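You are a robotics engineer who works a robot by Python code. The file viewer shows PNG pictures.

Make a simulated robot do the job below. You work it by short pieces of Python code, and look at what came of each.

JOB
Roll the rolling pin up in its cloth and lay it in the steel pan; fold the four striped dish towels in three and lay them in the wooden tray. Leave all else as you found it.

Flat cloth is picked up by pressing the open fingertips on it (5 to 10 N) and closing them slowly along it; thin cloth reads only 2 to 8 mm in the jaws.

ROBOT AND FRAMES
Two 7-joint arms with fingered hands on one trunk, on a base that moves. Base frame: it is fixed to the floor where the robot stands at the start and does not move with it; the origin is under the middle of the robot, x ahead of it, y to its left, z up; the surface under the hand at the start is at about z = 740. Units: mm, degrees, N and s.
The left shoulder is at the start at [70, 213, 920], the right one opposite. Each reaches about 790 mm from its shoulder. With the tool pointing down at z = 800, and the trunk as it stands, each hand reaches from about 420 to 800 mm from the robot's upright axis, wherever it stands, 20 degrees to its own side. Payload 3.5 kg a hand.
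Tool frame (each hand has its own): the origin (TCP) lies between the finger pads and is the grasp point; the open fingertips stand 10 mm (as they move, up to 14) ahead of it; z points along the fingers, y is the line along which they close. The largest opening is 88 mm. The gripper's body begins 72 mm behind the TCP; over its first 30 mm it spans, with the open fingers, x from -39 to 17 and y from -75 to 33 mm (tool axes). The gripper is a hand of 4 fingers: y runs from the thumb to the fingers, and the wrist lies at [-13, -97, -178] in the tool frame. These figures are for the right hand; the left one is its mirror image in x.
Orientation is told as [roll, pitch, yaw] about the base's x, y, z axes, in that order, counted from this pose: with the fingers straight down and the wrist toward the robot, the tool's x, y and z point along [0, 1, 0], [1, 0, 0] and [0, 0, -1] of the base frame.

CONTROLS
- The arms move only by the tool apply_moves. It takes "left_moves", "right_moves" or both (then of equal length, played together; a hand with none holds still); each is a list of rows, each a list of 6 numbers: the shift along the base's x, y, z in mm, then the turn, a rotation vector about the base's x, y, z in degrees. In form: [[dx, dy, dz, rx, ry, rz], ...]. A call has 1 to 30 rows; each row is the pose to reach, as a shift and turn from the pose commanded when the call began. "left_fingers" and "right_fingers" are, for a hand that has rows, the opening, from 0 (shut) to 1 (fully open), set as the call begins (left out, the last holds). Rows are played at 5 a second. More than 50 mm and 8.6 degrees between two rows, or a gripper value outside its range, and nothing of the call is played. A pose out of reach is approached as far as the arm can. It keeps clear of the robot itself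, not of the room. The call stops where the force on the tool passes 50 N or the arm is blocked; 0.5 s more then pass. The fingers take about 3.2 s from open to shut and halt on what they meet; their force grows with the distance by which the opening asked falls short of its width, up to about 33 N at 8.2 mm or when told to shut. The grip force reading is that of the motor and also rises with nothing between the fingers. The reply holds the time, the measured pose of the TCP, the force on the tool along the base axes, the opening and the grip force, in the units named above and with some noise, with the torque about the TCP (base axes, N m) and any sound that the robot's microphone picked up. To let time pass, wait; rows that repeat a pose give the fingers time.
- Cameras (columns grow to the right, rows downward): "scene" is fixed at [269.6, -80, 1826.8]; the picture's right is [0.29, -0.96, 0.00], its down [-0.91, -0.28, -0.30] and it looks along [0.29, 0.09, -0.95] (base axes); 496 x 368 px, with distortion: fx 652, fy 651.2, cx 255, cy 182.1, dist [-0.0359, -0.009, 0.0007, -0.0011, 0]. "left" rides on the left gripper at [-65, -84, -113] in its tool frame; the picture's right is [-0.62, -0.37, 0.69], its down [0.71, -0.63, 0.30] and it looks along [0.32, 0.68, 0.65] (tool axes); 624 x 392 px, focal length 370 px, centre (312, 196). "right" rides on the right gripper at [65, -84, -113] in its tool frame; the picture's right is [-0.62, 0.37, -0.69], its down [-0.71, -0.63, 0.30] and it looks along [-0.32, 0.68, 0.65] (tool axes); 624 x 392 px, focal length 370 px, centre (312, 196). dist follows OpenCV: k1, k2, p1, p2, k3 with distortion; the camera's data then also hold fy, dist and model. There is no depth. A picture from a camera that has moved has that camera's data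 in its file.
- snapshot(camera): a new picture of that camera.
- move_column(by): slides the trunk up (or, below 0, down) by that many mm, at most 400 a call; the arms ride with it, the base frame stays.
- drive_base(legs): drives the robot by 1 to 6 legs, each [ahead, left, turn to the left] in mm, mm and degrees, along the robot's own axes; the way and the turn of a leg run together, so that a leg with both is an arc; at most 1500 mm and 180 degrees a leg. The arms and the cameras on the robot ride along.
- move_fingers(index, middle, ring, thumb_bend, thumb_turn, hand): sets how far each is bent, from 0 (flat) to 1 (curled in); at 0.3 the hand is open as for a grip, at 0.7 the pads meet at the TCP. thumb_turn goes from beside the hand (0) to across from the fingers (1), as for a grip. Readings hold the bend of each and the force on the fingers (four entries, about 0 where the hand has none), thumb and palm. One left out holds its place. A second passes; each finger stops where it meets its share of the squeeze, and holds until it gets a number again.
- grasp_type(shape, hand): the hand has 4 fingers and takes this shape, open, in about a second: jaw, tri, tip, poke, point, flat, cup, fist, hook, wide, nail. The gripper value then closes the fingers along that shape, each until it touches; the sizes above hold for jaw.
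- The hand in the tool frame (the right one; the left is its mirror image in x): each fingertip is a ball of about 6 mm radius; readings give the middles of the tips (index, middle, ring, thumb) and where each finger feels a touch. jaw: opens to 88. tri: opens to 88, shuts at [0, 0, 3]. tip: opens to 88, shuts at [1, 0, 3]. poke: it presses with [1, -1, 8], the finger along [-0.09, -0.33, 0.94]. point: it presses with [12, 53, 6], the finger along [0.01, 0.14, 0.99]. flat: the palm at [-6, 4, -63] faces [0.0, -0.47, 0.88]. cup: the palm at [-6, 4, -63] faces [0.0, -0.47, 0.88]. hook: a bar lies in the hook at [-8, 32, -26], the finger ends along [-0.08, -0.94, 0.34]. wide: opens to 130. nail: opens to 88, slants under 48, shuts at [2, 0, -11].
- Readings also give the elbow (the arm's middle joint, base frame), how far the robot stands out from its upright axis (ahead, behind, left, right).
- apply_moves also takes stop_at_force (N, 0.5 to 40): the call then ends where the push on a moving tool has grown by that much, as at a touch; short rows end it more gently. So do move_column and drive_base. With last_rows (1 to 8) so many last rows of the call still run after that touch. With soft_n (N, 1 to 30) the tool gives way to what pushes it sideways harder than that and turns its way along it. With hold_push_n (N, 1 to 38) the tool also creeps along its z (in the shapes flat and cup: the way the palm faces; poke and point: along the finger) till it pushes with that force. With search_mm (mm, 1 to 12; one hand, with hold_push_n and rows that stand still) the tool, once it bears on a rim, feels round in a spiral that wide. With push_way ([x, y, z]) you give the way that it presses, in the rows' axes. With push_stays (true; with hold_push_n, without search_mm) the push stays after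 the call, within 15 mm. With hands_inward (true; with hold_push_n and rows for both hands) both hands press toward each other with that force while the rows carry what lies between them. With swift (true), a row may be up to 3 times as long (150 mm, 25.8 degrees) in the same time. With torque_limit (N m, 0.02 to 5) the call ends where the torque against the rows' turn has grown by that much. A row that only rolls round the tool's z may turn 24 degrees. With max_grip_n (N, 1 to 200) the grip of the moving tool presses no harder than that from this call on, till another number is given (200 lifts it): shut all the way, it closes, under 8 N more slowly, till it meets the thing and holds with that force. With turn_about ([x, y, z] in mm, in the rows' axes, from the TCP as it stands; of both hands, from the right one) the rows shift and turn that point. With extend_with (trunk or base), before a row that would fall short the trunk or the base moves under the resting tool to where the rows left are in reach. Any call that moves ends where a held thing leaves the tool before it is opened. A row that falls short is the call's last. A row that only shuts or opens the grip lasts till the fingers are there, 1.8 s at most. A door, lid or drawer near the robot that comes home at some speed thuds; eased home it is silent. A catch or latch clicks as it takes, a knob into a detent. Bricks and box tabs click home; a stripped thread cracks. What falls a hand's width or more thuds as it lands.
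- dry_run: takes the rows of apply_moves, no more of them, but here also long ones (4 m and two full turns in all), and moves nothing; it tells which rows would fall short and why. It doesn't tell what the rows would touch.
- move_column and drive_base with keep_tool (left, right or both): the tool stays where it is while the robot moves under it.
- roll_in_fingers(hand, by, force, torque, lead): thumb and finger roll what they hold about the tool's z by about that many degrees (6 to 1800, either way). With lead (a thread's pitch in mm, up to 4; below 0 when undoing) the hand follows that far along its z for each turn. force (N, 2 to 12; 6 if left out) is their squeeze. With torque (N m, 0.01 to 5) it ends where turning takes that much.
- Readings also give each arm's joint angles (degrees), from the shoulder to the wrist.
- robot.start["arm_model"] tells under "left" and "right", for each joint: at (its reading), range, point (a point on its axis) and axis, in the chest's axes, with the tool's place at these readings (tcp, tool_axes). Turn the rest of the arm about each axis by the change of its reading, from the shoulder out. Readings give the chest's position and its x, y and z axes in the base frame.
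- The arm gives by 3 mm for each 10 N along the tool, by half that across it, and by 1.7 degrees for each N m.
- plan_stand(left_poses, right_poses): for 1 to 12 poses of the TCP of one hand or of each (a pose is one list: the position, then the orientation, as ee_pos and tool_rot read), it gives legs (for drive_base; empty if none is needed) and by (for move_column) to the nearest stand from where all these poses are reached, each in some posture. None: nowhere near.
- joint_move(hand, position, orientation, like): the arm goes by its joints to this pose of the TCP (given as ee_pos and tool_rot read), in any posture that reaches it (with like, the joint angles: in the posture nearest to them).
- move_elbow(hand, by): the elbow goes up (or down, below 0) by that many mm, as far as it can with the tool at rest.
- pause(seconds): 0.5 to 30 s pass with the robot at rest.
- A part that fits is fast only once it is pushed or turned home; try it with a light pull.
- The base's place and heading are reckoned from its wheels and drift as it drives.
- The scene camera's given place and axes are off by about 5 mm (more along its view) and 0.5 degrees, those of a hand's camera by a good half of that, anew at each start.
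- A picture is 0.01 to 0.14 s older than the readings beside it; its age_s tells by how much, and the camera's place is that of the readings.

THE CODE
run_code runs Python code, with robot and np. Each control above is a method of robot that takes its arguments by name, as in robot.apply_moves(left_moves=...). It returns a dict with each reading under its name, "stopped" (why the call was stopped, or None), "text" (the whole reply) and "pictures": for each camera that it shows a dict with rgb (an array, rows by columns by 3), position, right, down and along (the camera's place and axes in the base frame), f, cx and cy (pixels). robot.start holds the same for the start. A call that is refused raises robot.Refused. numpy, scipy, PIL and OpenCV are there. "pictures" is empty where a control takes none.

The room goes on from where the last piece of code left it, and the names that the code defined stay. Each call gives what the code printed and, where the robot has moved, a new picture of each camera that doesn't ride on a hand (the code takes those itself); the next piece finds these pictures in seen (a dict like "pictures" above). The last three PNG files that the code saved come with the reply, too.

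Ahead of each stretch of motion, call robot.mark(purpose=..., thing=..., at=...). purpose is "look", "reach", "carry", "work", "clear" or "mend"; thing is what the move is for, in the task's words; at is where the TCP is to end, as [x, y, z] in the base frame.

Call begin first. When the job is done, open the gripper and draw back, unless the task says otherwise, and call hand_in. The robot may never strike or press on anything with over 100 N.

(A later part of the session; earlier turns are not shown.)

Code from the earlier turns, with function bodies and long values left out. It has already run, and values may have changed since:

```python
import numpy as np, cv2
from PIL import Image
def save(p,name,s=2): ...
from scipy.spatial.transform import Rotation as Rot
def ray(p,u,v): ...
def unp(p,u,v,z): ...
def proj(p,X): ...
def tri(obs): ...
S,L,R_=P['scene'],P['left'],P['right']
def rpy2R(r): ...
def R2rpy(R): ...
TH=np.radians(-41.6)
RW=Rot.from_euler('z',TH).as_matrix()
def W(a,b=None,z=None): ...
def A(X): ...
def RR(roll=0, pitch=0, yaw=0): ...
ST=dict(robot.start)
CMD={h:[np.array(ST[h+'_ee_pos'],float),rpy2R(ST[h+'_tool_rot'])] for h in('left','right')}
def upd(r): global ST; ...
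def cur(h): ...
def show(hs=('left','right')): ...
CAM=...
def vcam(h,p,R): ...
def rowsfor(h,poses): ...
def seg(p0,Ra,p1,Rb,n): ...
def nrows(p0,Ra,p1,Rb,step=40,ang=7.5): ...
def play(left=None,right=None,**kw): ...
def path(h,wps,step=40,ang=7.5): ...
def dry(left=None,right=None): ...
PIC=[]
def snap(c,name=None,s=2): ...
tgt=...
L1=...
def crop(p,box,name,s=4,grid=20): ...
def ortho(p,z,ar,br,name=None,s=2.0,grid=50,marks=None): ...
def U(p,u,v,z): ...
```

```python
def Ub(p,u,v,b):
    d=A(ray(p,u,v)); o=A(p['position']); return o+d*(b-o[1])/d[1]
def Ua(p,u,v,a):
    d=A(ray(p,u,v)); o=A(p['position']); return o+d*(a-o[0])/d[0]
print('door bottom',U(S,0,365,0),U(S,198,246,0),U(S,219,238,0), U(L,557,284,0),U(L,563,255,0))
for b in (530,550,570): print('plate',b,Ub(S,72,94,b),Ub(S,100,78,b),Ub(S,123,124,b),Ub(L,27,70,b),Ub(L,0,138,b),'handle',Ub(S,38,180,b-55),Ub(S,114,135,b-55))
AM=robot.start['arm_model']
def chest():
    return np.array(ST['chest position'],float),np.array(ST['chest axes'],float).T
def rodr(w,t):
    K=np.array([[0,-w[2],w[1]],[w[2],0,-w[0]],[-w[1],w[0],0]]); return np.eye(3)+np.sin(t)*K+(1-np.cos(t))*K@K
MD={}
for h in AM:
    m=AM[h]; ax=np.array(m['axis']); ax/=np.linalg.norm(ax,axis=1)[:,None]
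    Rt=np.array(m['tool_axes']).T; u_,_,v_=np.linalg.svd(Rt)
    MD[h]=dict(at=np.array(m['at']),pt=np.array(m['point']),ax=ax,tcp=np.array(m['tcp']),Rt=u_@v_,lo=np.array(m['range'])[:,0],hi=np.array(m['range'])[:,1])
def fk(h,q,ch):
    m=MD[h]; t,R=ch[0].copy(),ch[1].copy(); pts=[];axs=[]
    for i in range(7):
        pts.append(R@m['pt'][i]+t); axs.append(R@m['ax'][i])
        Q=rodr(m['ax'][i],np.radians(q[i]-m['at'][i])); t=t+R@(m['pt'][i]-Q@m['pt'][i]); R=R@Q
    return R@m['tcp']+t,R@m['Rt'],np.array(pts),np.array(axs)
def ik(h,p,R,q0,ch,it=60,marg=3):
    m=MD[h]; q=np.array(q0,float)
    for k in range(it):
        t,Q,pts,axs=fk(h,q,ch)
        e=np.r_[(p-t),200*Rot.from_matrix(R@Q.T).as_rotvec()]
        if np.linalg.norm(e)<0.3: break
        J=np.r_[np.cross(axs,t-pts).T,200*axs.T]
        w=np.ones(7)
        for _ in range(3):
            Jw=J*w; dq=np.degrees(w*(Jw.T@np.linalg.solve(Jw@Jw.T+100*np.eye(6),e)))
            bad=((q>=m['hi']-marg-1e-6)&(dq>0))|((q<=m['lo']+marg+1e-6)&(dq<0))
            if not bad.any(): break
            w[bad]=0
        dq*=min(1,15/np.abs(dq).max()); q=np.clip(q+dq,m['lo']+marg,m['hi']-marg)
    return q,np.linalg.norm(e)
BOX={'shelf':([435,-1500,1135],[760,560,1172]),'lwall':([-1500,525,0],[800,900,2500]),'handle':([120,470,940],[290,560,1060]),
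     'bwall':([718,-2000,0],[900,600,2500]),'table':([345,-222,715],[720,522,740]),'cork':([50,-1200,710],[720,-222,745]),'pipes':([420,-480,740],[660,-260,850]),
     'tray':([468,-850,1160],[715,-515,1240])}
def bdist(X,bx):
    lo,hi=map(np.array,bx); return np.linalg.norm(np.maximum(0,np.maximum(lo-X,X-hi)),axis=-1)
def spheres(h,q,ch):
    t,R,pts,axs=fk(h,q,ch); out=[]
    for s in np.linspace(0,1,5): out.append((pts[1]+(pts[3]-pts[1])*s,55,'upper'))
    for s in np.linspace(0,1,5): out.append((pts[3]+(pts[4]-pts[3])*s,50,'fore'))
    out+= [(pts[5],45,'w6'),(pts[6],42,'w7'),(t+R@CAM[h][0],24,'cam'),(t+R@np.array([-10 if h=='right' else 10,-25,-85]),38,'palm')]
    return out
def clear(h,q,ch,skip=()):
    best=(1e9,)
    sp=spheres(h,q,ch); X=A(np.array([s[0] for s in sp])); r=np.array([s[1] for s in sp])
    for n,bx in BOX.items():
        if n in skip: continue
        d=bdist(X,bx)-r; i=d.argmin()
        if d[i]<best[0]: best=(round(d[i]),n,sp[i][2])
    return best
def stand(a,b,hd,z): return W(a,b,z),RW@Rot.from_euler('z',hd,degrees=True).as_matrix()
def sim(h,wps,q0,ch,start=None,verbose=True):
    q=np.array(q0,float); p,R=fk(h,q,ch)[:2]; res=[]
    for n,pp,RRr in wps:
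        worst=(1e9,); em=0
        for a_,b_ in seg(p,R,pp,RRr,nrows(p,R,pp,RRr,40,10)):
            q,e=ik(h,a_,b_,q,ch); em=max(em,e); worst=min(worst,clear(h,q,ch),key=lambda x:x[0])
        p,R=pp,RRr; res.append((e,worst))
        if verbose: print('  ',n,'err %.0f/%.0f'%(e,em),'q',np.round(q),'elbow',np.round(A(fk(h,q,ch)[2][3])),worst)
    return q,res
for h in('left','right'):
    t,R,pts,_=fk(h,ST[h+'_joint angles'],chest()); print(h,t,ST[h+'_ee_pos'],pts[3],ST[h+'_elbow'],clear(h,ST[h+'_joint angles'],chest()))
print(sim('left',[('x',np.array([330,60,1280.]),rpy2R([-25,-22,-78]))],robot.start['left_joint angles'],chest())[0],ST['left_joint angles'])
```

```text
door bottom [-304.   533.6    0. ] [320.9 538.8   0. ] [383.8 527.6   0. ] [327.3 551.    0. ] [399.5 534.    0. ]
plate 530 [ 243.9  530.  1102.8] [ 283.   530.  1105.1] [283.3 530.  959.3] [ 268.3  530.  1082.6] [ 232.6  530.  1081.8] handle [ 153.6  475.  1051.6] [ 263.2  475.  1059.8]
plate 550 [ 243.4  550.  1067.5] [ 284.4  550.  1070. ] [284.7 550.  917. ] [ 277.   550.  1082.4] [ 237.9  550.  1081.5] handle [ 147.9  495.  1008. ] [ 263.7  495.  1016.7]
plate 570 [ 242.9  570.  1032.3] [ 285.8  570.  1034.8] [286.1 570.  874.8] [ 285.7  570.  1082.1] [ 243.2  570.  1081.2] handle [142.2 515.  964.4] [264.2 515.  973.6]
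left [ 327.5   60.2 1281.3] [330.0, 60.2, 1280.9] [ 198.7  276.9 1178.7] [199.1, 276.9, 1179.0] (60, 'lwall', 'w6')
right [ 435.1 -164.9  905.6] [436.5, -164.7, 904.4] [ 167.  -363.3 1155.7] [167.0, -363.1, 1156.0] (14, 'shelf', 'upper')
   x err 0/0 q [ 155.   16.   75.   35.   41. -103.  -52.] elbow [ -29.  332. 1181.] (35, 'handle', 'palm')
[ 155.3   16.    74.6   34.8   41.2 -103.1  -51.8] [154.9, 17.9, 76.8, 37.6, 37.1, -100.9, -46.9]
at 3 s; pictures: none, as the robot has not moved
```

```python
BOX['handle']=([130,470,960],[290,560,1085]); BOX['lwall']=([-1500,527,0],[800,900,2500])
def swivel(h,q,ch,dz):
    q=np.array(q,float); p,R,pts,axs=fk(h,q,ch); z0=pts[3][2]
    for k in range(200):
        t,Q,pts,axs=fk(h,q,ch); J=np.r_[np.cross(axs,t-pts).T,200*axs.T]; n=np.linalg.svd(J)[2][-1]
        g=sum(n[i]*np.cross(axs[i],pts[3]-pts[i])[2] for i in range(3))
        need=z0+dz-pts[3][2]
        if abs(need)<3: break
        q,e=ik(h,p,R,q+np.sign(need*g)*n*1.5,ch)
    return q
c0=chest()
seq=[('over pin',W(528,440,850),RR(0,-10,90)),('pin',W(528,460,760),RR(0,-10,90)),('lift',W(528,440,810),RR(0,-10,90)),('place',W(525,155,762),RR(0,-10,90)),
('pinch',W(525,60,750),RR(0,0,90)),('over',W(525,150,820),RR(0,15,90)),('front',W(525,195,775),RR(0,15,90)),('flat0',W(525,90,745),RR(0,-28,90)),('flat1',W(525,400,745),RR(0,-28,90)),
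('roll',W(525,340,765),RR(0,0,90)),('lift',W(525,300,830),RR(0,0,90)),('pan',W(530,-65,775),RR(0,0,90))]
for dz,sw in [(0,0),(0,-120),(-90,0),(0,-200)]:
    ch=(c0[0]+[0,0,dz],c0[1]); q=np.array(ST['right_joint angles'])
    if sw: q=swivel('right',q,ch,sw)
    print('dz',dz,'swivel',sw,np.round(q),A(fk('right',q,ch)[2][3]))
    sim('right',seq,q,ch)
```

```text
dz 0 swivel 0 [162.  35.  54. 124.  63. -15.  -7.] [ 366.1 -160.8 1155.7]
   over pin err 0/0 q [117.   8.  50.  49.  20. -36. -62.] elbow [ 409.   55. 1036.] (-25, 'shelf', 'upper')
   pin err 0/0 q [106.   5.  49.  44.  15. -31. -64.] elbow [412.  78. 982.] (61, 'table', 'palm')
   lift err 0/0 q [113.   9.  50.  52.  18. -32. -63.] elbow [ 418.   53. 1020.] (62, 'shelf', 'upper')
   place err 0/0 q [140.  63.  34. 113.  25. -16. -83.] elbow [ 448. -230. 1017.] (34, 'shelf', 'upper')
   pinch err 0/0 q [157.  74.  26. 116.  47. -20. -93.] elbow [ 425. -282.  995.] (57, 'table', 'palm')
   over err 0/0 q [145.  39.  37.  99.  45. -35. -76.] elbow [ 425. -138. 1104.] (-22, 'shelf', 'upper')
   front err 0/0 q [135.  33.  39.  94.  40. -30. -73.] elbow [ 439.  -92. 1085.] (-15, 'shelf', 'upper')
   flat0 err 0/0 q [ 149.   98.   30.  118.   32.  -19. -107.] elbow [ 396. -327.  885.] (-13, 'pipes', 'fore')
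   flat1 err 0/0 q [109.  27.  43.  79. -10.  -6. -67.] elbow [468. -23. 988.] (30, 'table', 'palm')
   roll err 0/0 q [124.  19.  37.  77.  14. -27. -59.] elbow [ 432.   -5. 1059.] (21, 'shelf', 'upper')
   lift err 0/0 q [135.  24.  36.  84.  18. -32. -59.] elbow [ 422.  -50. 1098.] (-16, 'shelf', 'upper')
   pan err 33/33 q [ 167.   89.   34.  105.   81.  -27. -117.] elbow [ 411. -314.  936.] (-22, 'shelf', 'upper')
dz 0 swivel -120 [139.  42.  84. 122.  88.  -9. -10.] [ 428.5 -137.  1098.7]
   over pin err 0/0 q [111.   8.  70.  41.  42. -31. -83.] elbow [ 412.   64. 1015.] (-13, 'shelf', 'fore')
   pin err 0/0 q [100.   5.  70.  38.  35. -27. -85.] elbow [413.  82. 963.] (61, 'table', 'palm')
   lift err 0/0 q [107.  10.  72.  46.  39. -26. -83.] elbow [424.  57. 995.] (75, 'shelf', 'fore')
   place err 0/0 q [111.  71.  75. 111.  45. -12. -90.] elbow [ 460. -237.  956.] (54, 'pipes', 'upper')
   pinch err 0/0 q [118.  81.  74. 115.  62. -16. -97.] elbow [ 436. -281.  947.] (42, 'pipes', 'upper')
   over err 0/0 q [123.  48.  75.  93.  76. -23. -89.] elbow [ 467. -138. 1032.] (7, 'shelf', 'fore')
   front err 0/0 q [116.  42.  74.  89.  69. -19. -87.] elbow [ 473.  -99. 1016.] (29, 'shelf', 'fore')
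   flat0 err 0/0 q [  99.   94.   74.  118.   23.  -20. -104.] elbow [ 398. -328.  913.] (7, 'pipes', 'fore')
   flat1 err 0/0 q [ 93.  35.  76.  79.  13.  -6. -87.] elbow [483. -49. 928.] (12, 'pipes', 'fore')
   roll err 0/0 q [110.  26.  69.  72.  45. -19. -81.] elbow [ 461.  -18. 1005.] (46, 'table', 'palm')
   lift err 0/0 q [119.  33.  71.  78.  52. -23. -80.] elbow [ 460.  -58. 1038.] (27, 'shelf', 'fore')
   pan err 0/0 q [ 107.   98.   98.  112.   81.  -27. -116.] elbow [ 380. -343.  920.] (18, 'pipes', 'upper')
dz -90 swivel 0 [162.  35.  54. 124.  63. -15.  -7.] [ 366.1 -160.8 1065.7]
   over pin err 0/0 q [121.   0.  47.  31.  24. -53. -60.] elbow [378.  76. 964.] (39, 'shelf', 'upper')
   pin err 0/0 q [113.   2.  50.  38.  21. -41. -63.] elbow [395.  81. 929.] (61, 'table', 'palm')
   lift err 0/0 q [120.   5.  50.  41.  24. -44. -62.] elbow [394.  63. 960.] (78, 'lwall', 'palm')
   place err 0/0 q [149.  62.  43. 109.  37. -25. -79.] elbow [ 435. -234.  951.] (46, 'pipes', 'upper')
   pinch err 0/0 q [163.  70.  35. 112.  57. -31. -90.] elbow [ 416. -277.  935.] (30, 'pipes', 'upper')
   over err 0/0 q [151.  34.  41.  88.  56. -48. -82.] elbow [ 400. -129. 1042.] (26, 'shelf', 'fore')
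   front err 0/0 q [142.  31.  44.  86.  51. -42. -77.] elbow [ 417.  -94. 1024.] (47, 'shelf', 'fore')
   flat0 err 0/0 q [155.  95.  43. 118.  43. -23. -96.] elbow [ 403. -322.  817.] (-50, 'pipes', 'fore')
   flat1 err 0/0 q [118.  29.  49.  80.   0. -12. -64.] elbow [459. -41. 940.] (-45, 'pipes', 'upper')
   roll err 0/0 q [131.  18.  42.  72.  23. -38. -60.] elbow [ 414.  -14. 1001.] (46, 'table', 'palm')
   lift err 0/0 q [140.  22.  40.  74.  26. -45. -61.] elbow [ 401.  -51. 1032.] (51, 'shelf', 'fore')
   pan err 48/48 q [ 167.   74.   36.   95.   81.  -41. -115.] elbow [ 412. -291.  922.] (0, 'pipes', 'upper')
dz 0 swivel -200 [139.  42.  84. 122.  88.  -9. -10.] [ 428.5 -137.  1098.7]
   over pin err 0/0 q [111.   8.  70.  41.  42. -31. -83.] elbow [ 412.   64. 1015.] (-13, 'shelf', 'fore')
   pin err 0/0 q [100.   5.  70.  38.  35. -27. -85.] elbow [413.  82. 963.] (61, 'table', 'palm')
   lift err 0/0 q [107.  10.  72.  46.  39. -26. -83.] elbow [424.  57. 995.] (75, 'shelf', 'fore')
   place err 0/0 q [111.  71.  75. 111.  45. -12. -90.] elbow [ 460. -237.  956.] (54, 'pipes', 'upper')
   pinch err 0/0 q [118.  81.  74. 115.  62. -16. -97.] elbow [ 436. -281.  947.] (42, 'pipes', 'upper')
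   over err 0/0 q [123.  48.  75.  93.  76. -23. -89.] elbow [ 467. -138. 1032.] (7, 'shelf', 'fore')
   front err 0/0 q [116.  42.  74.  89.  69. -19. -87.] elbow [ 473.  -99. 1016.] (29, 'shelf', 'fore')
   flat0 err 0/0 q [  99.   94.   74.  118.   23.  -20. -104.] elbow [ 398. -328.  913.] (7, 'pipes', 'fore')
   flat1 err 0/0 q [ 93.  35.  76.  79.  13.  -6. -87.] elbow [483. -49. 928.] (12, 'pipes', 'fore')
   roll err 0/0 q [110.  26.  69.  72.  45. -19. -81.] elbow [ 461.  -18. 1005.] (46, 'table', 'palm')
   lift err 0/0 q [119.  33.  71.  78.  52. -23. -80.] elbow [ 460.  -58. 1038.] (27, 'shelf', 'fore')
   pan err 0/0 q [ 107.   98.   98.  112.   81.  -27. -116.] elbow [ 380. -343.  920.] (18, 'pipes', 'upper')
at 3 s; pictures: none, as the robot has not moved
```

```python
BOX['pipes']=([420,-480,740],[660,-260,840])
out=[]
for a in (-70,-20,30):
  for b in (70,110,150):
    for hd in (10,20,30):
      for z in (860,920):
        ch=stand(a,b,hd,z)
        q,res=sim('right',seq,ST['right_joint angles'],ch,verbose=False)
        e=max(r[0] for r in res); w=min([r[1] for r in res if r[1][1]!='table'] or [(60,)],key=lambda x:x[0])
        out.append((a,b,hd,z,round(e),w,clear('left',ST['left_joint angles'],ch)))
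for o in sorted(out,key=lambda o:(o[4]>1,-o[5][0]))[:20]: print(o)
```

```text
(-70, 110, 30, 860, 0, (29, 'shelf', 'fore'), (-10, 'lwall', 'w6'))
(-20, 110, 20, 860, 0, (28, 'shelf', 'fore'), (22, 'handle', 'upper'))
(-70, 150, 30, 860, 0, (27, 'shelf', 'fore'), (-45, 'lwall', 'w6'))
(-20, 150, 20, 860, 0, (26, 'shelf', 'fore'), (-7, 'lwall', 'w6'))
(30, 150, 10, 860, 0, (25, 'shelf', 'fore'), (-20, 'handle', 'upper'))
(-20, 70, 30, 860, 0, (19, 'pipes', 'fore'), (30, 'lwall', 'w6'))
(30, 70, 20, 860, 0, (19, 'shelf', 'fore'), (27, 'handle', 'upper'))
(30, 150, 20, 860, 0, (19, 'shelf', 'fore'), (-19, 'handle', 'upper'))
(30, 110, 20, 860, 0, (18, 'shelf', 'fore'), (-6, 'handle', 'upper'))
(-70, 150, 30, 920, 0, (12, 'shelf', 'fore'), (-45, 'lwall', 'w6'))
(-70, 110, 30, 920, 0, (11, 'shelf', 'fore'), (-10, 'lwall', 'w6'))
(-20, 110, 20, 920, 0, (4, 'shelf', 'fore'), (33, 'lwall', 'w6'))
(-20, 150, 20, 920, 0, (3, 'shelf', 'fore'), (-7, 'lwall', 'w6'))
(-20, 70, 30, 920, 0, (-1, 'shelf', 'fore'), (30, 'lwall', 'w6'))
(-20, 110, 30, 920, 0, (-1, 'shelf', 'fore'), (-10, 'lwall', 'w6'))
(30, 150, 10, 920, 0, (-3, 'shelf', 'fore'), (-9, 'handle', 'upper'))
(30, 150, 20, 920, 0, (-9, 'shelf', 'fore'), (-7, 'lwall', 'w6'))
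(30, 110, 20, 920, 0, (-11, 'shelf', 'fore'), (20, 'handle', 'upper'))
(30, 70, 20, 920, 0, (-13, 'shelf', 'fore'), (54, 'handle', 'upper'))
(-70, 110, 10, 860, 105, (53, 'shelf', 'fore'), (29, 'handle', 'upper'))
at 3 s; pictures: none, as the robot has not moved
```

```python
def basepose():
    x,y,h=ST['robot x, y, heading']; p=A([x,y,0]); return p[0],p[1],h-np.degrees(TH)
def sync():
    for h in('left','right'): CMD[h]=list(cur(h))
def leg_to(a,b,hd):
    a0,b0,h0=basepose(); t=hd-h0; d=np.array([a-a0,b-b0]); m=np.radians(h0+t/2)
    v=np.array([[np.cos(m),np.sin(m)],[-np.sin(m),np.cos(m)]])@d/np.sinc(np.radians(t/2)/np.pi)
    return [float(v[0]),float(v[1]),float(t)]
for s in np.linspace(0,1,5):
    ch=stand(-20*s,105*s,41.4-21.4*s,919); print(clear('left',ST['left_joint angles'],ch),clear('right',ST['right_joint angles'],ch))
lg=leg_to(-20,105,20); print(lg)
robot.mark(purpose='reach',thing='rolling pin',at=list(map(float,W(528,460,760))))
r=upd(robot.drive_base(legs=[lg])); print(r['text'][:300]); sync(); show(); print(basepose())
if not r['stopped']:
    r=upd(robot.move_column(by=-50)); sync(); show()
L2=snap('left'); R2=snap('right')
```

```text
(64, 'lwall', 'w6') (16, 'shelf', 'upper')
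(53, 'lwall', 'w6') (37, 'shelf', 'w6')
(45, 'lwall', 'w6') (38, 'shelf', 'w6')
(40, 'lwall', 'w6') (42, 'shelf', 'w6')
(38, 'lwall', 'w6') (48, 'shelf', 'w6')
[34.90100752085347, 103.1063001407797, -21.4]
clock: 4.7
left_ee_pos: [381.3, 32.0, 1280.9]
left_tool_rot: [-25.2, -22.0, -98.4]
left_contact_force: [0.2, -0.3, 0.0]
left_moment: [0.01, 0.03, -0.02]
left_grip_width: 87.7
left_gripper_force: 0.0
left_shape: jaw
left_bend: [0.3, 0.3, 0.3, 0.3, 0.97]
left_finger forces: [0.0, 0.0, 0.0, 0.0, 0.0, 0
t 4.7 stopped None base [51.7, 93.7, -20.4] chest z 919.2
  left room [ 263.9  277.1 1280.9] rpy [-25.2 -22.  -56.8] F [ 0.3 -0.1  0. ] w 87.7 gf 0.0 ff [0.0, 0.0, 0.0, 0.0, 0.0, 0.0] 
      elbow [  63.3  433.1 1179. ] q [155.0, 18.0, 76.9, 37.7, 37.2, -100.7, -46.9]
  right room [444.2 105.6 904.5] rpy [-0.4  0.4 21.1] F [-0.2  0.2 -0.4] w 87.7 gf 0.1 ff [0.0, 0.0, 0.0, 0.0, 0.1, 0.0] 
      elbow [ 264.4 -175.8 1156.2] q [161.5, 35.1, 53.9, 124.2, 63.0, -15.2, -6.6]
(np.float64(-23.548724846740946), np.float64(104.39366627383332), np.float64(21.200000000000003))
t 6.0 stopped None base [51.8, 93.9, -20.5] chest z 869.4
  left room [ 263.7  278.  1231.6] rpy [-25.2 -22.  -56.7] F [-0.1  0.1  0.1] w 87.7 gf 0.0 ff [0.1, 0.1, 0.0, 0.0, 0.1, 0.1] 
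      elbow [  63.9  432.6 1129. ] q [154.9, 17.8, 76.8, 37.4, 36.8, -101.0, -46.4]
  right room [444.6 106.3 855. ] rpy [-0.5  0.4 21.1] F [-0.7  0.2 -0.6] w 87.7 gf 0.1 ff [0.0, 0.0, 0.0, 0.1, 0.1, 0.1] 
      elbow [ 263.2 -175.8 1106. ] q [161.5, 35.1, 53.9, 124.0, 63.0, -15.3, -6.8]
pic 1 left at [ 186.1  377.8 1321. ]
pic 2 right at [342.2 137.6 968.4]
at 6 s; pictures: scene, left.png, right.png
```

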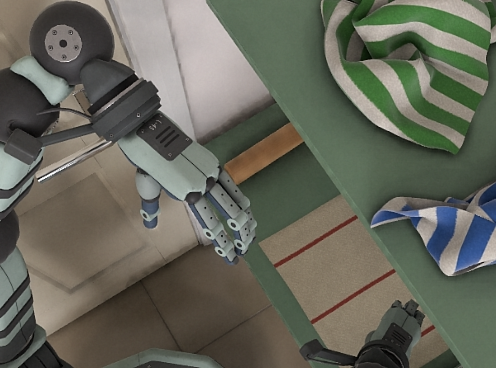

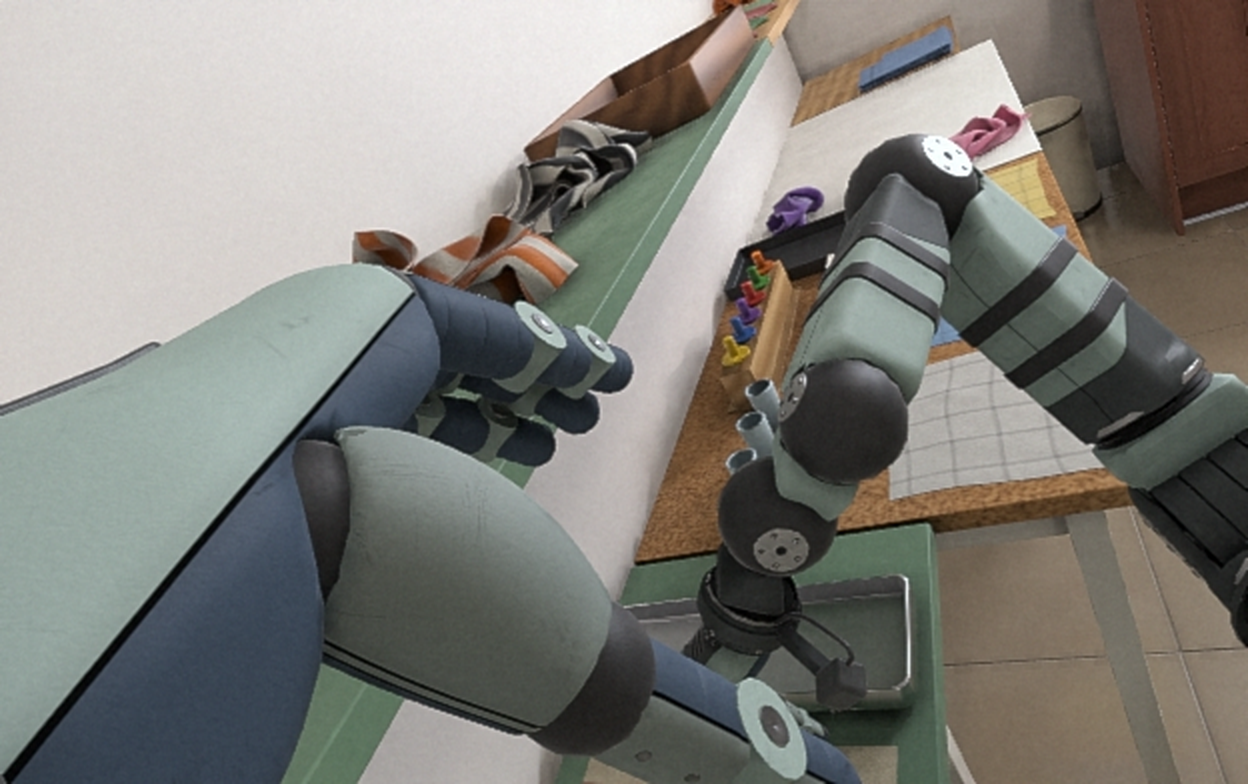

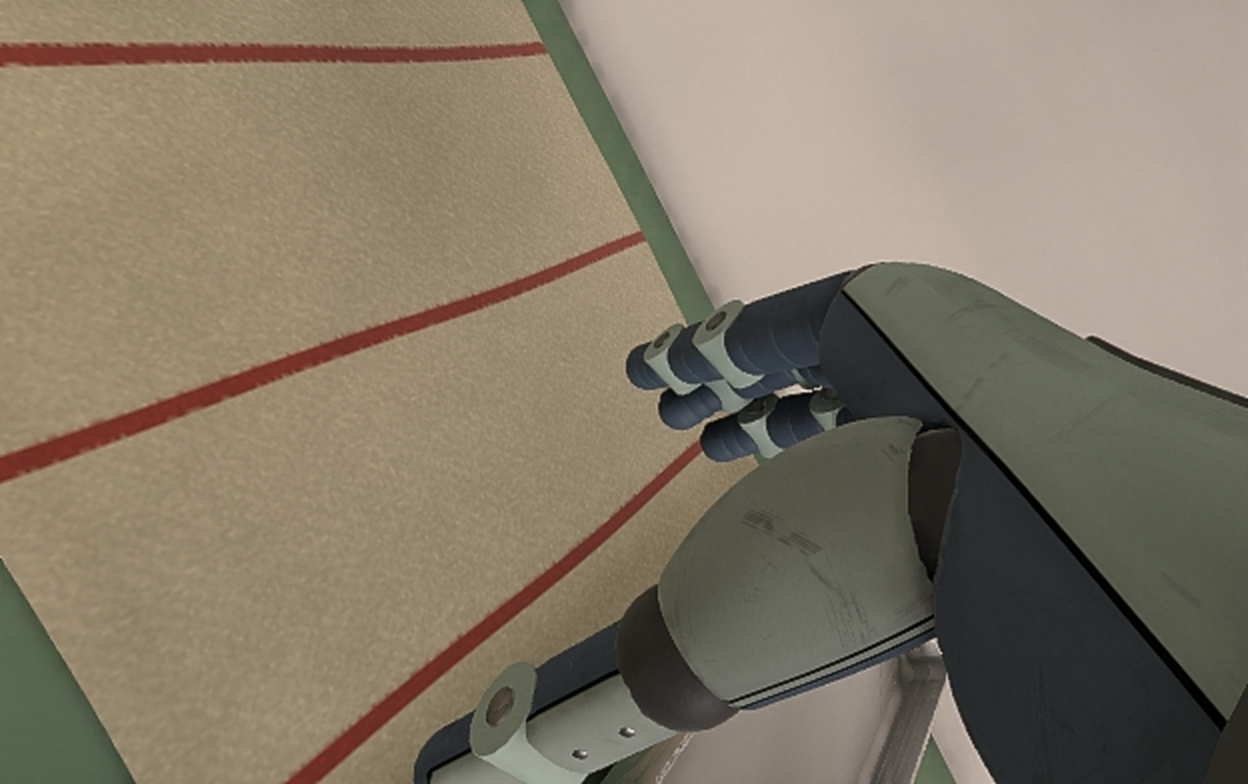

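```python
S2=seen['scene']
ortho(R2,742,(330,730),(-100,400),'a.png',s=2)
ortho(L2,740,(0,760),(-700,150),'b.png',s=1.4)
crop(L2,(240,0,420,130),'c.png',7,10)
```

```text
at 6 s; pictures: a.png, b.png, c.png
```

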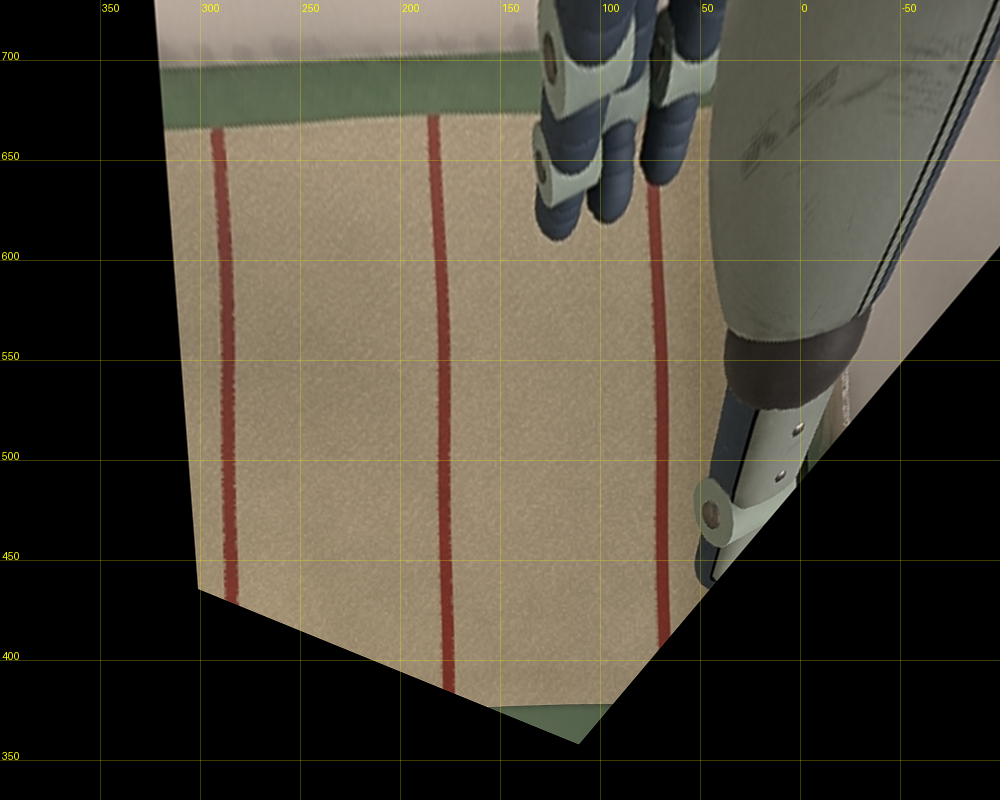

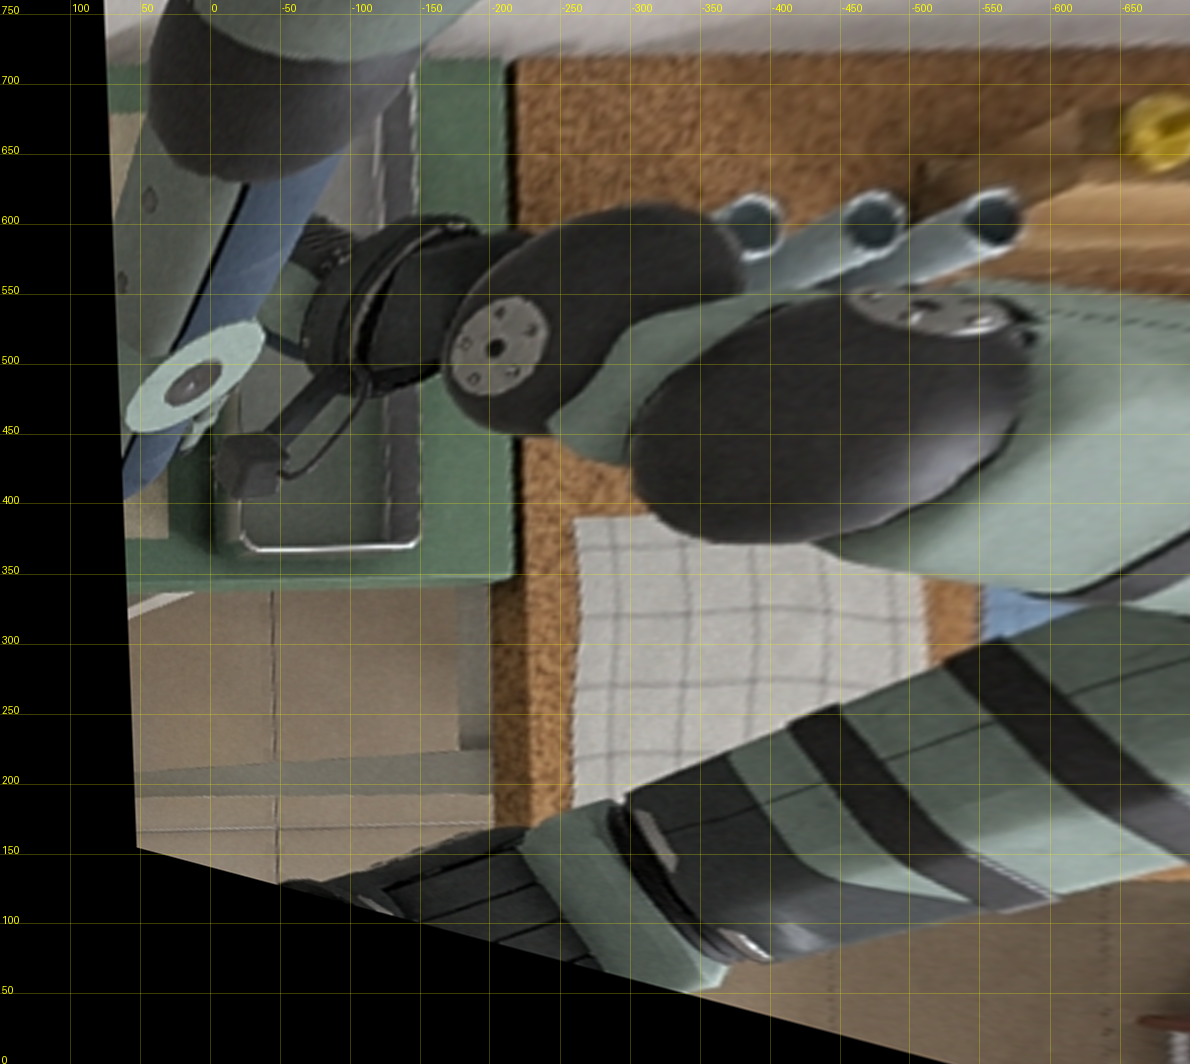

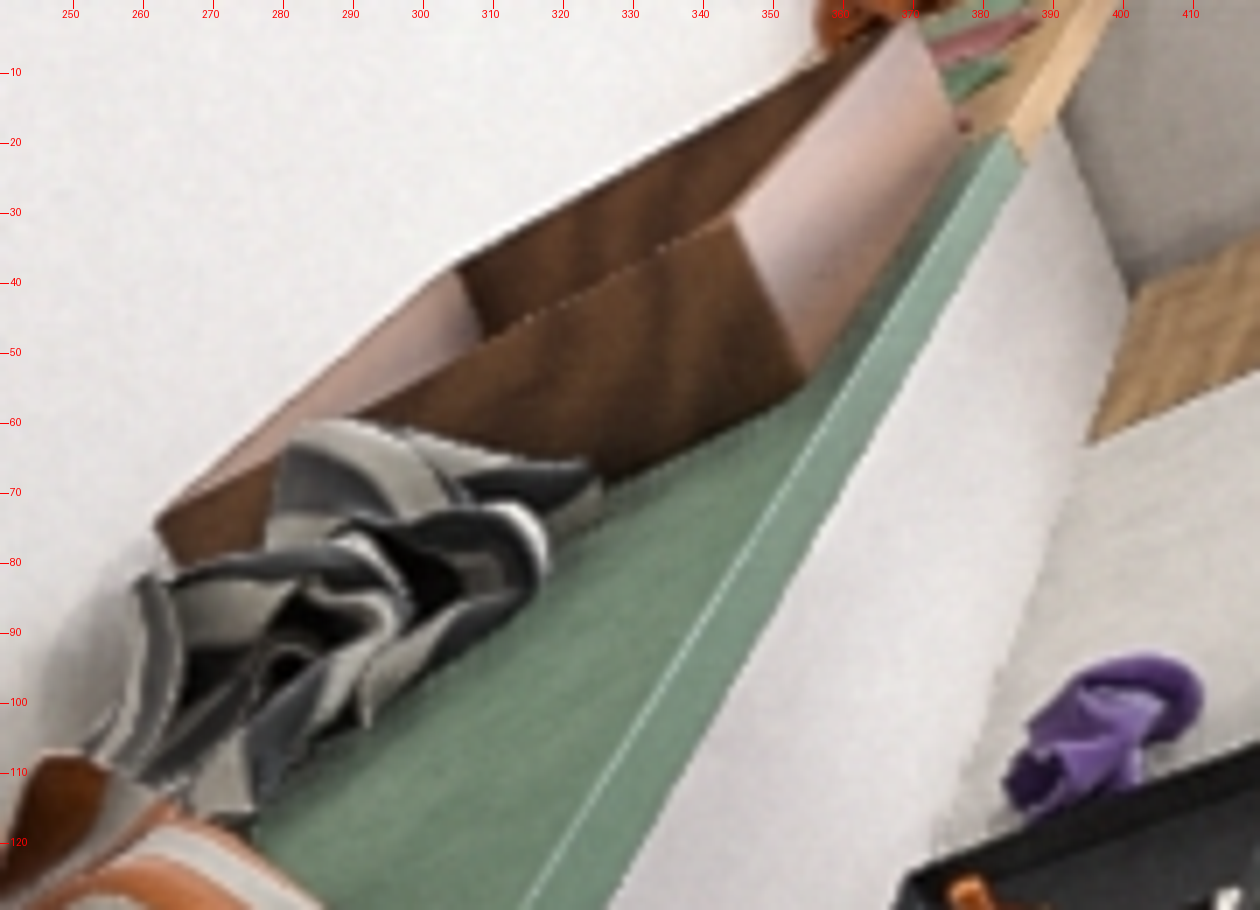

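```python
def T(*obs):
    X,e=tri(list(obs)); return A(X),e
print('tray FL bottom',T((L1,465,25),(L2,355,54)))
print('tray BL top',T((L1,364.5,38),(L2,262,74)))
print('orange corner',T((L1,365,121),(L2,289,133)))
for z in (1160,1165,1170):
    FL=U(L2,355,54,z); print(z,'FL',FL,'top',Ua(L2,344.5,30,FL[0]),'FR top',Ua(L2,371,2,FL[0]),'FRb',Ua(L2,377,19,FL[0]),'BLtop',Ub(L2,262,74,FL[1]),'edge',U(L2,383,19,z),U(L2,315,128,z))
BOX['bwall']=([705,-2000,0],[900,600,2500]); BOX['cork']=([130,-1200,700],[720,-215,745])
MASK={}
m=np.zeros((392,624),np.uint8)
cv2.fillPoly(m,[np.array([(0,205),(80,170),(150,135),(190,130),(260,150),(300,163),(318,185),(300,212),(278,232),(262,245),(300,290),(330,322),(385,340),(430,392),(300,392),(270,372),(162,335),(140,392),(0,392)])],1)
MASK['left']=m; MASK['right']=m[:,::-1].copy()
def vis(h,p,R,X):
    uv=proj(vcam(h,p,R),W(np.array(X,float))); ok=np.isfinite(uv).all(1)
    uv=np.nan_to_num(uv,nan=-1).astype(int); ok&=(uv[:,0]>3)&(uv[:,0]<620)&(uv[:,1]>3)&(uv[:,1]<388)
    ok[ok]=MASK[h][uv[ok,1],uv[ok,0]]==0
    return ok
G=np.array([(a,b,760) for a in (390,460,530,600,670) for b in (30,100,170,240,310,380,450)])
ch=chest(); best=[]
for pos in [(264,278,1230),(264,330,1200),(280,330,1150),(250,300,1150),(280,360,1180)]:
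  for roll in (-25,-10,5):
    for pitch in (-30,-15,0):
      for yaw in (-30,-15,0,15):
        R=RR(roll,pitch,yaw); v=vis('left',W(pos),R,G).mean()
        if v>0.8:
            q,res=sim('left',[('x',W(pos),R)],ST['left_joint angles'],ch,verbose=False)
            best.append((round(v,2),pos,roll,pitch,yaw,round(res[0][0]),res[0][1]))
for b in sorted(best,key=lambda b:(b[5]>1,-b[6][0]))[:12]: print(b)
```

```text
tray FL bottom (array([ 485.5, -558.1, 1153.7]), [array([-0.7, -0.5]), array([0.7, 0.4])])
tray BL top (array([ 747.2, -555.1, 1214.1]), [array([-0.8, -0.5]), array([0.8, 0.5])])
orange corner (array([ 511.6, -141.8, 1158.3]), [array([-0.3, -0.3]), array([0.4, 0.3])])
1160 FL [ 478.  -531.5 1160. ] top [ 478.  -534.5 1219.9] FR top [ 478.  -883.3 1217.5] FRb [ 478.  -871.5 1166.5] BLtop [ 734.4 -531.5 1219. ] edge [ 458.6 -859.  1160. ] [ 448.7 -113.1 1160. ]
1165 FL [ 468.9 -503.2 1165. ] top [ 468.9 -506.1 1223. ] FR top [ 468.9 -844.1 1220.7] FRb [ 468.9 -832.7 1171.3] BLtop [ 717.4 -503.2 1222.2] edge [ 450.1 -820.6 1165. ] [ 440.5  -97.8 1165. ]
1170 FL [ 459.9 -475.  1170. ] top [ 459.9 -477.8 1226.2] FR top [ 459.9 -804.9 1223.9] FRb [ 459.9 -793.9 1176.1] BLtop [ 700.3 -475.  1225.4] edge [ 441.6 -782.2 1170. ] [ 432.4  -82.6 1170. ]
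(np.float64(0.97), (264, 278, 1230), 5, 0, -30, 0, (51, 'lwall', 'w6'))
(np.float64(0.86), (264, 278, 1230), -10, 0, -15, 0, (45, 'lwall', 'w6'))
(np.float64(1.0), (264, 330, 1200), 5, 0, -30, 0, (41, 'lwall', 'w6'))
(np.float64(0.97), (264, 330, 1200), 5, 0, -15, 0, (41, 'lwall', 'w6'))
(np.float64(0.83), (264, 330, 1200), -10, 0, -30, 0, (36, 'lwall', 'w6'))
(np.float64(0.97), (264, 330, 1200), -10, 0, -15, 0, (29, 'lwall', 'fore'))
(np.float64(1.0), (280, 330, 1150), 5, 0, -30, 0, (27, 'lwall', 'upper'))
(np.float64(0.91), (264, 278, 1230), -25, 0, 15, 0, (25, 'lwall', 'fore'))
(np.float64(1.0), (280, 360, 1180), 5, 0, -30, 0, (23, 'lwall', 'fore'))
(np.float64(0.97), (264, 330, 1200), -10, 0, 0, 0, (22, 'lwall', 'fore'))
(np.float64(0.86), (280, 360, 1180), -10, 0, -30, 0, (15, 'lwall', 'fore'))
(np.float64(0.86), (280, 330, 1150), 5, -15, -30, 1, (12, 'lwall', 'upper'))
at 6 s; pictures: none, as the robot has not moved
```

```python
def resample(h,wps,n=None,step=40,ang=7.5,smooth=True):
    """smooth path through waypoints (corners rounded), n rows"""
    p,R=CMD[h]; P_=[(p,R)]
    for q,Q in wps: P_.append((np.array(q,float),P_[-1][1] if Q is None else Q))
    c=[0]
    for (p0,Ra),(p1,Rb) in zip(P_,P_[1:]): c.append(c[-1]+max(np.linalg.norm(p1-p0)/step,np.degrees(Rot.from_matrix(Rb@Ra.T).magnitude())/ang,1e-3))
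    c=np.array(c); n=n or max(1,int(np.ceil(c[-1]-1e-6))); out=[]
    for s in np.arange(1,n+1)/n*c[-1]:
        i=min(np.searchsorted(c,s-1e-9)-1,len(P_)-2); t=(s-c[i])/(c[i+1]-c[i]); (p0,Ra),(p1,Rb)=P_[i],P_[i+1]
        out.append((p0+(p1-p0)*t,Rot.from_rotvec(Rot.from_matrix(Rb@Ra.T).as_rotvec()*t).as_matrix()@Ra))
    return out
def check(h,pl,skip=('table',)):
    q=np.array(ST[h+'_joint angles'],float); ch=chest(); worst=(1e9,); em=0
    for p,R in pl:
        q,e=ik(h,p,R,q,ch); em=max(em,e); worst=min(worst,clear(h,q,ch,skip),key=lambda x:x[0])
    return em,worst,np.round(q)
def go(left=None,right=None,step=40,ang=7.5,minclear=5,hold=0,test=False,skip=('table',),**kw):
    w={'left':left,'right':right}
    n=max(len(resample(h,w[h],None,step,ang)) for h in w if w[h])
    pl={h:resample(h,w[h],n,step,ang) for h in w if w[h]}
    ok=True
    for h in pl:
        pl[h]=pl[h]+[pl[h][-1]]*hold
        c=check(h,pl[h],skip)
        if test or c[0]>2 or c[1][0]<minclear: print('check',h,n,'rows',c)
        if c[1][0]<minclear: ok=False
    d=dry(**pl) if n+hold<=30 else 'long'
    if 'every row' not in d: print(d); ok=ok and d=='long'
    if test: return ok
    if not ok: raise RuntimeError('not played')
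    N=n+hold
    for i in range(0,N,30):
        r=play(**{h:pl[h][i:i+30] for h in pl},**kw)
        if r['stopped']: print('STOPPED',r['stopped']); break
    return r
def mark(purpose,thing,at): robot.mark(purpose=purpose,thing=thing,at=[round(float(x),1) for x in W(at)])
mark('reach','rolling pin',(528,460,760))
go(left=[(W(264,325,1200),RR(5,0,-28))],right=[(W(525,370,835),RR(0,-12,88))],right_fingers=0.75)
show(); L3=snap('left'); R3=snap('right')
```

```text
t 9.3 stopped None base [51.8, 93.9, -20.5] chest z 868.6
  left room [ 262.8  324.9 1199.6] rpy [  4.9   0.  -28.1] F [0.1 0.1 0. ] w 87.7 gf 0.1 ff [0.1, 0.0, 0.0, 0.1, 0.1, 0.1] 
      elbow [  13.6  400.2 1152.1] q [170.5, 13.4, 38.5, 43.0, -45.5, -103.9, 22.3]
  right room [524.5 369.8 834.6] rpy [  0.  -12.2  88.2] F [-0.1  0.  -0.3] w 66.0 gf 0.1 ff [0.1, 0.1, 0.0, 0.1, 0.0, 0.1] 
      elbow [ 369.2   -6.4 1014.7] q [122.6, 10.7, 58.8, 64.3, 19.3, -38.0, -67.7]
pic 3 left at [ 154.3  298.3 1307.1]
pic 4 right at [455.3 265.6 928. ]
at 9 s; pictures: scene, left.png, right.png
```

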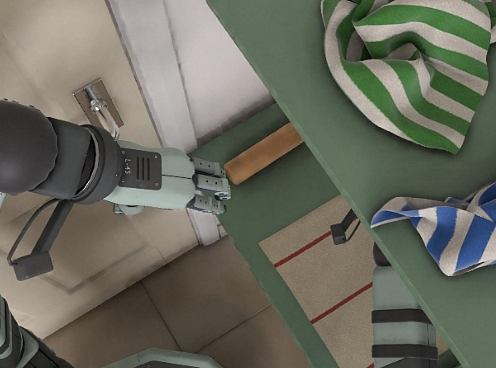

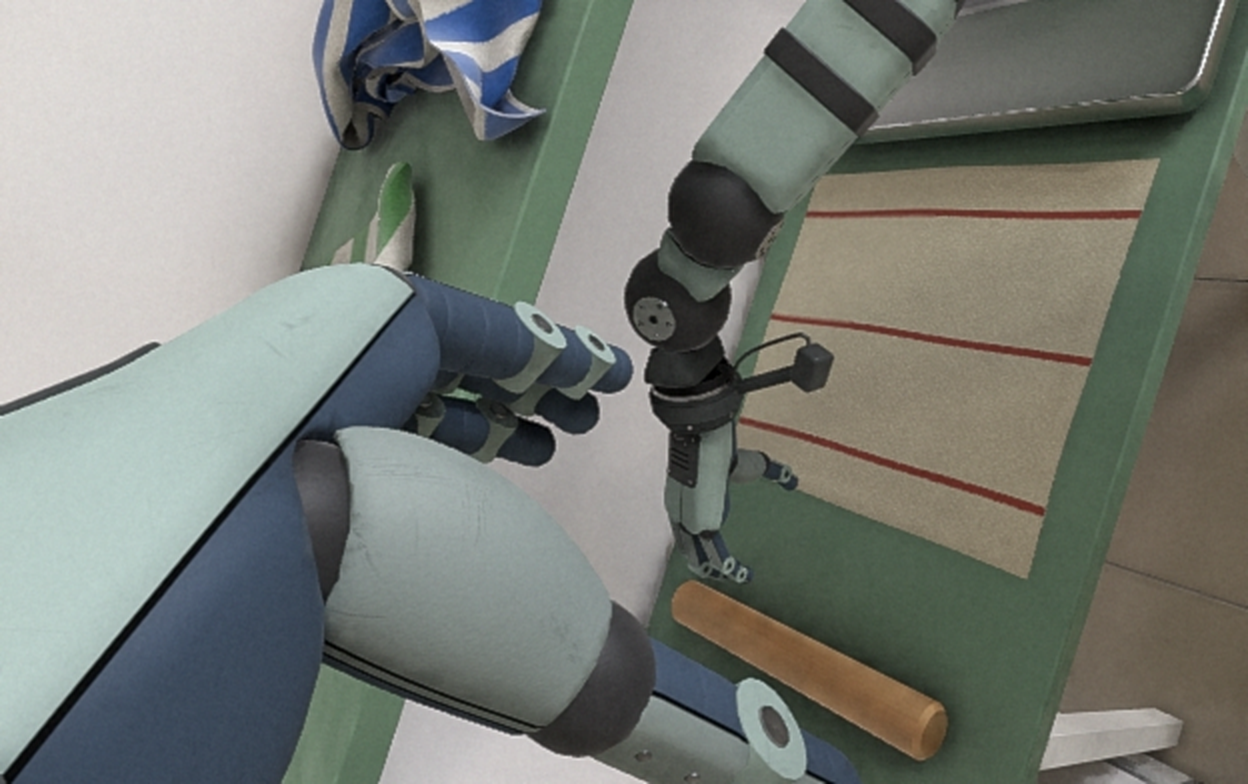

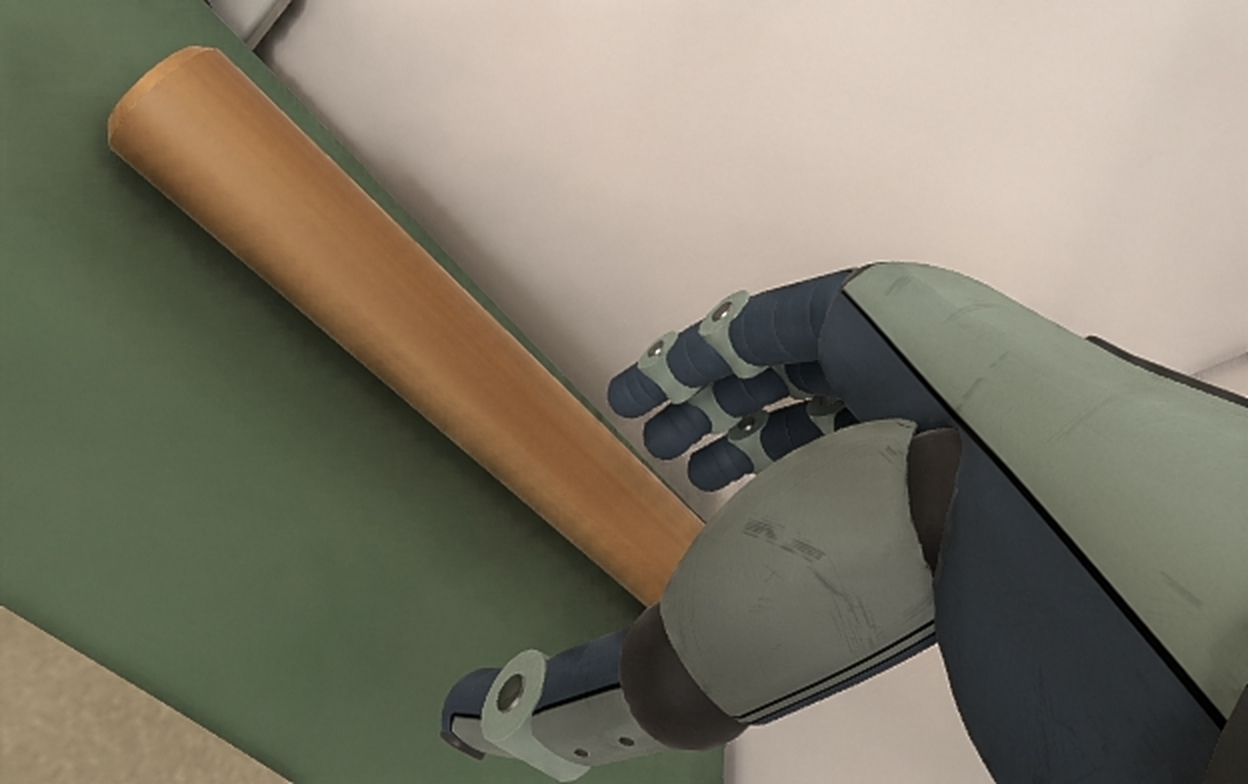

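```python
a=ortho(L3,741,(330,730),(-150,540),'a.png',s=2)
ortho(R3,760,(350,720),(300,560),'b.png',s=2.5)
ortho(L3,760,(350,720),(300,560),'c.png',s=2.5)
def tangent_plane(p,u1,v1,u2,v2):
    n=np.cross(ray(p,u1,v1),ray(p,u2,v2)); return A(n/np.linalg.norm(n)),A(p['position'])
pl=[tangent_plane(R3,55,75,323,302),tangent_plane(R3,111,26,352,262),tangent_plane(L3,338,308,458,378),tangent_plane(L3,348,290,470,351)]
from scipy.optimize import least_squares
def res(x):
    b0,b1,z,r=x; o=[]
    for n,c in pl:
        for X in (np.array([420,b0,z]),np.array([620,b1,z])): o.append(abs(n@(X-c))-r)
    return o
s=least_squares(res,[455,455,760,20]); print(s.x,s.fun)
```

```text
[465.3 478.9 755.5  20.8] [ 1.3 -0.4  0.2  0.6  0.3 -1.  -0.6 -0.4]
at 9 s; pictures: a.png, b.png, c.png
```

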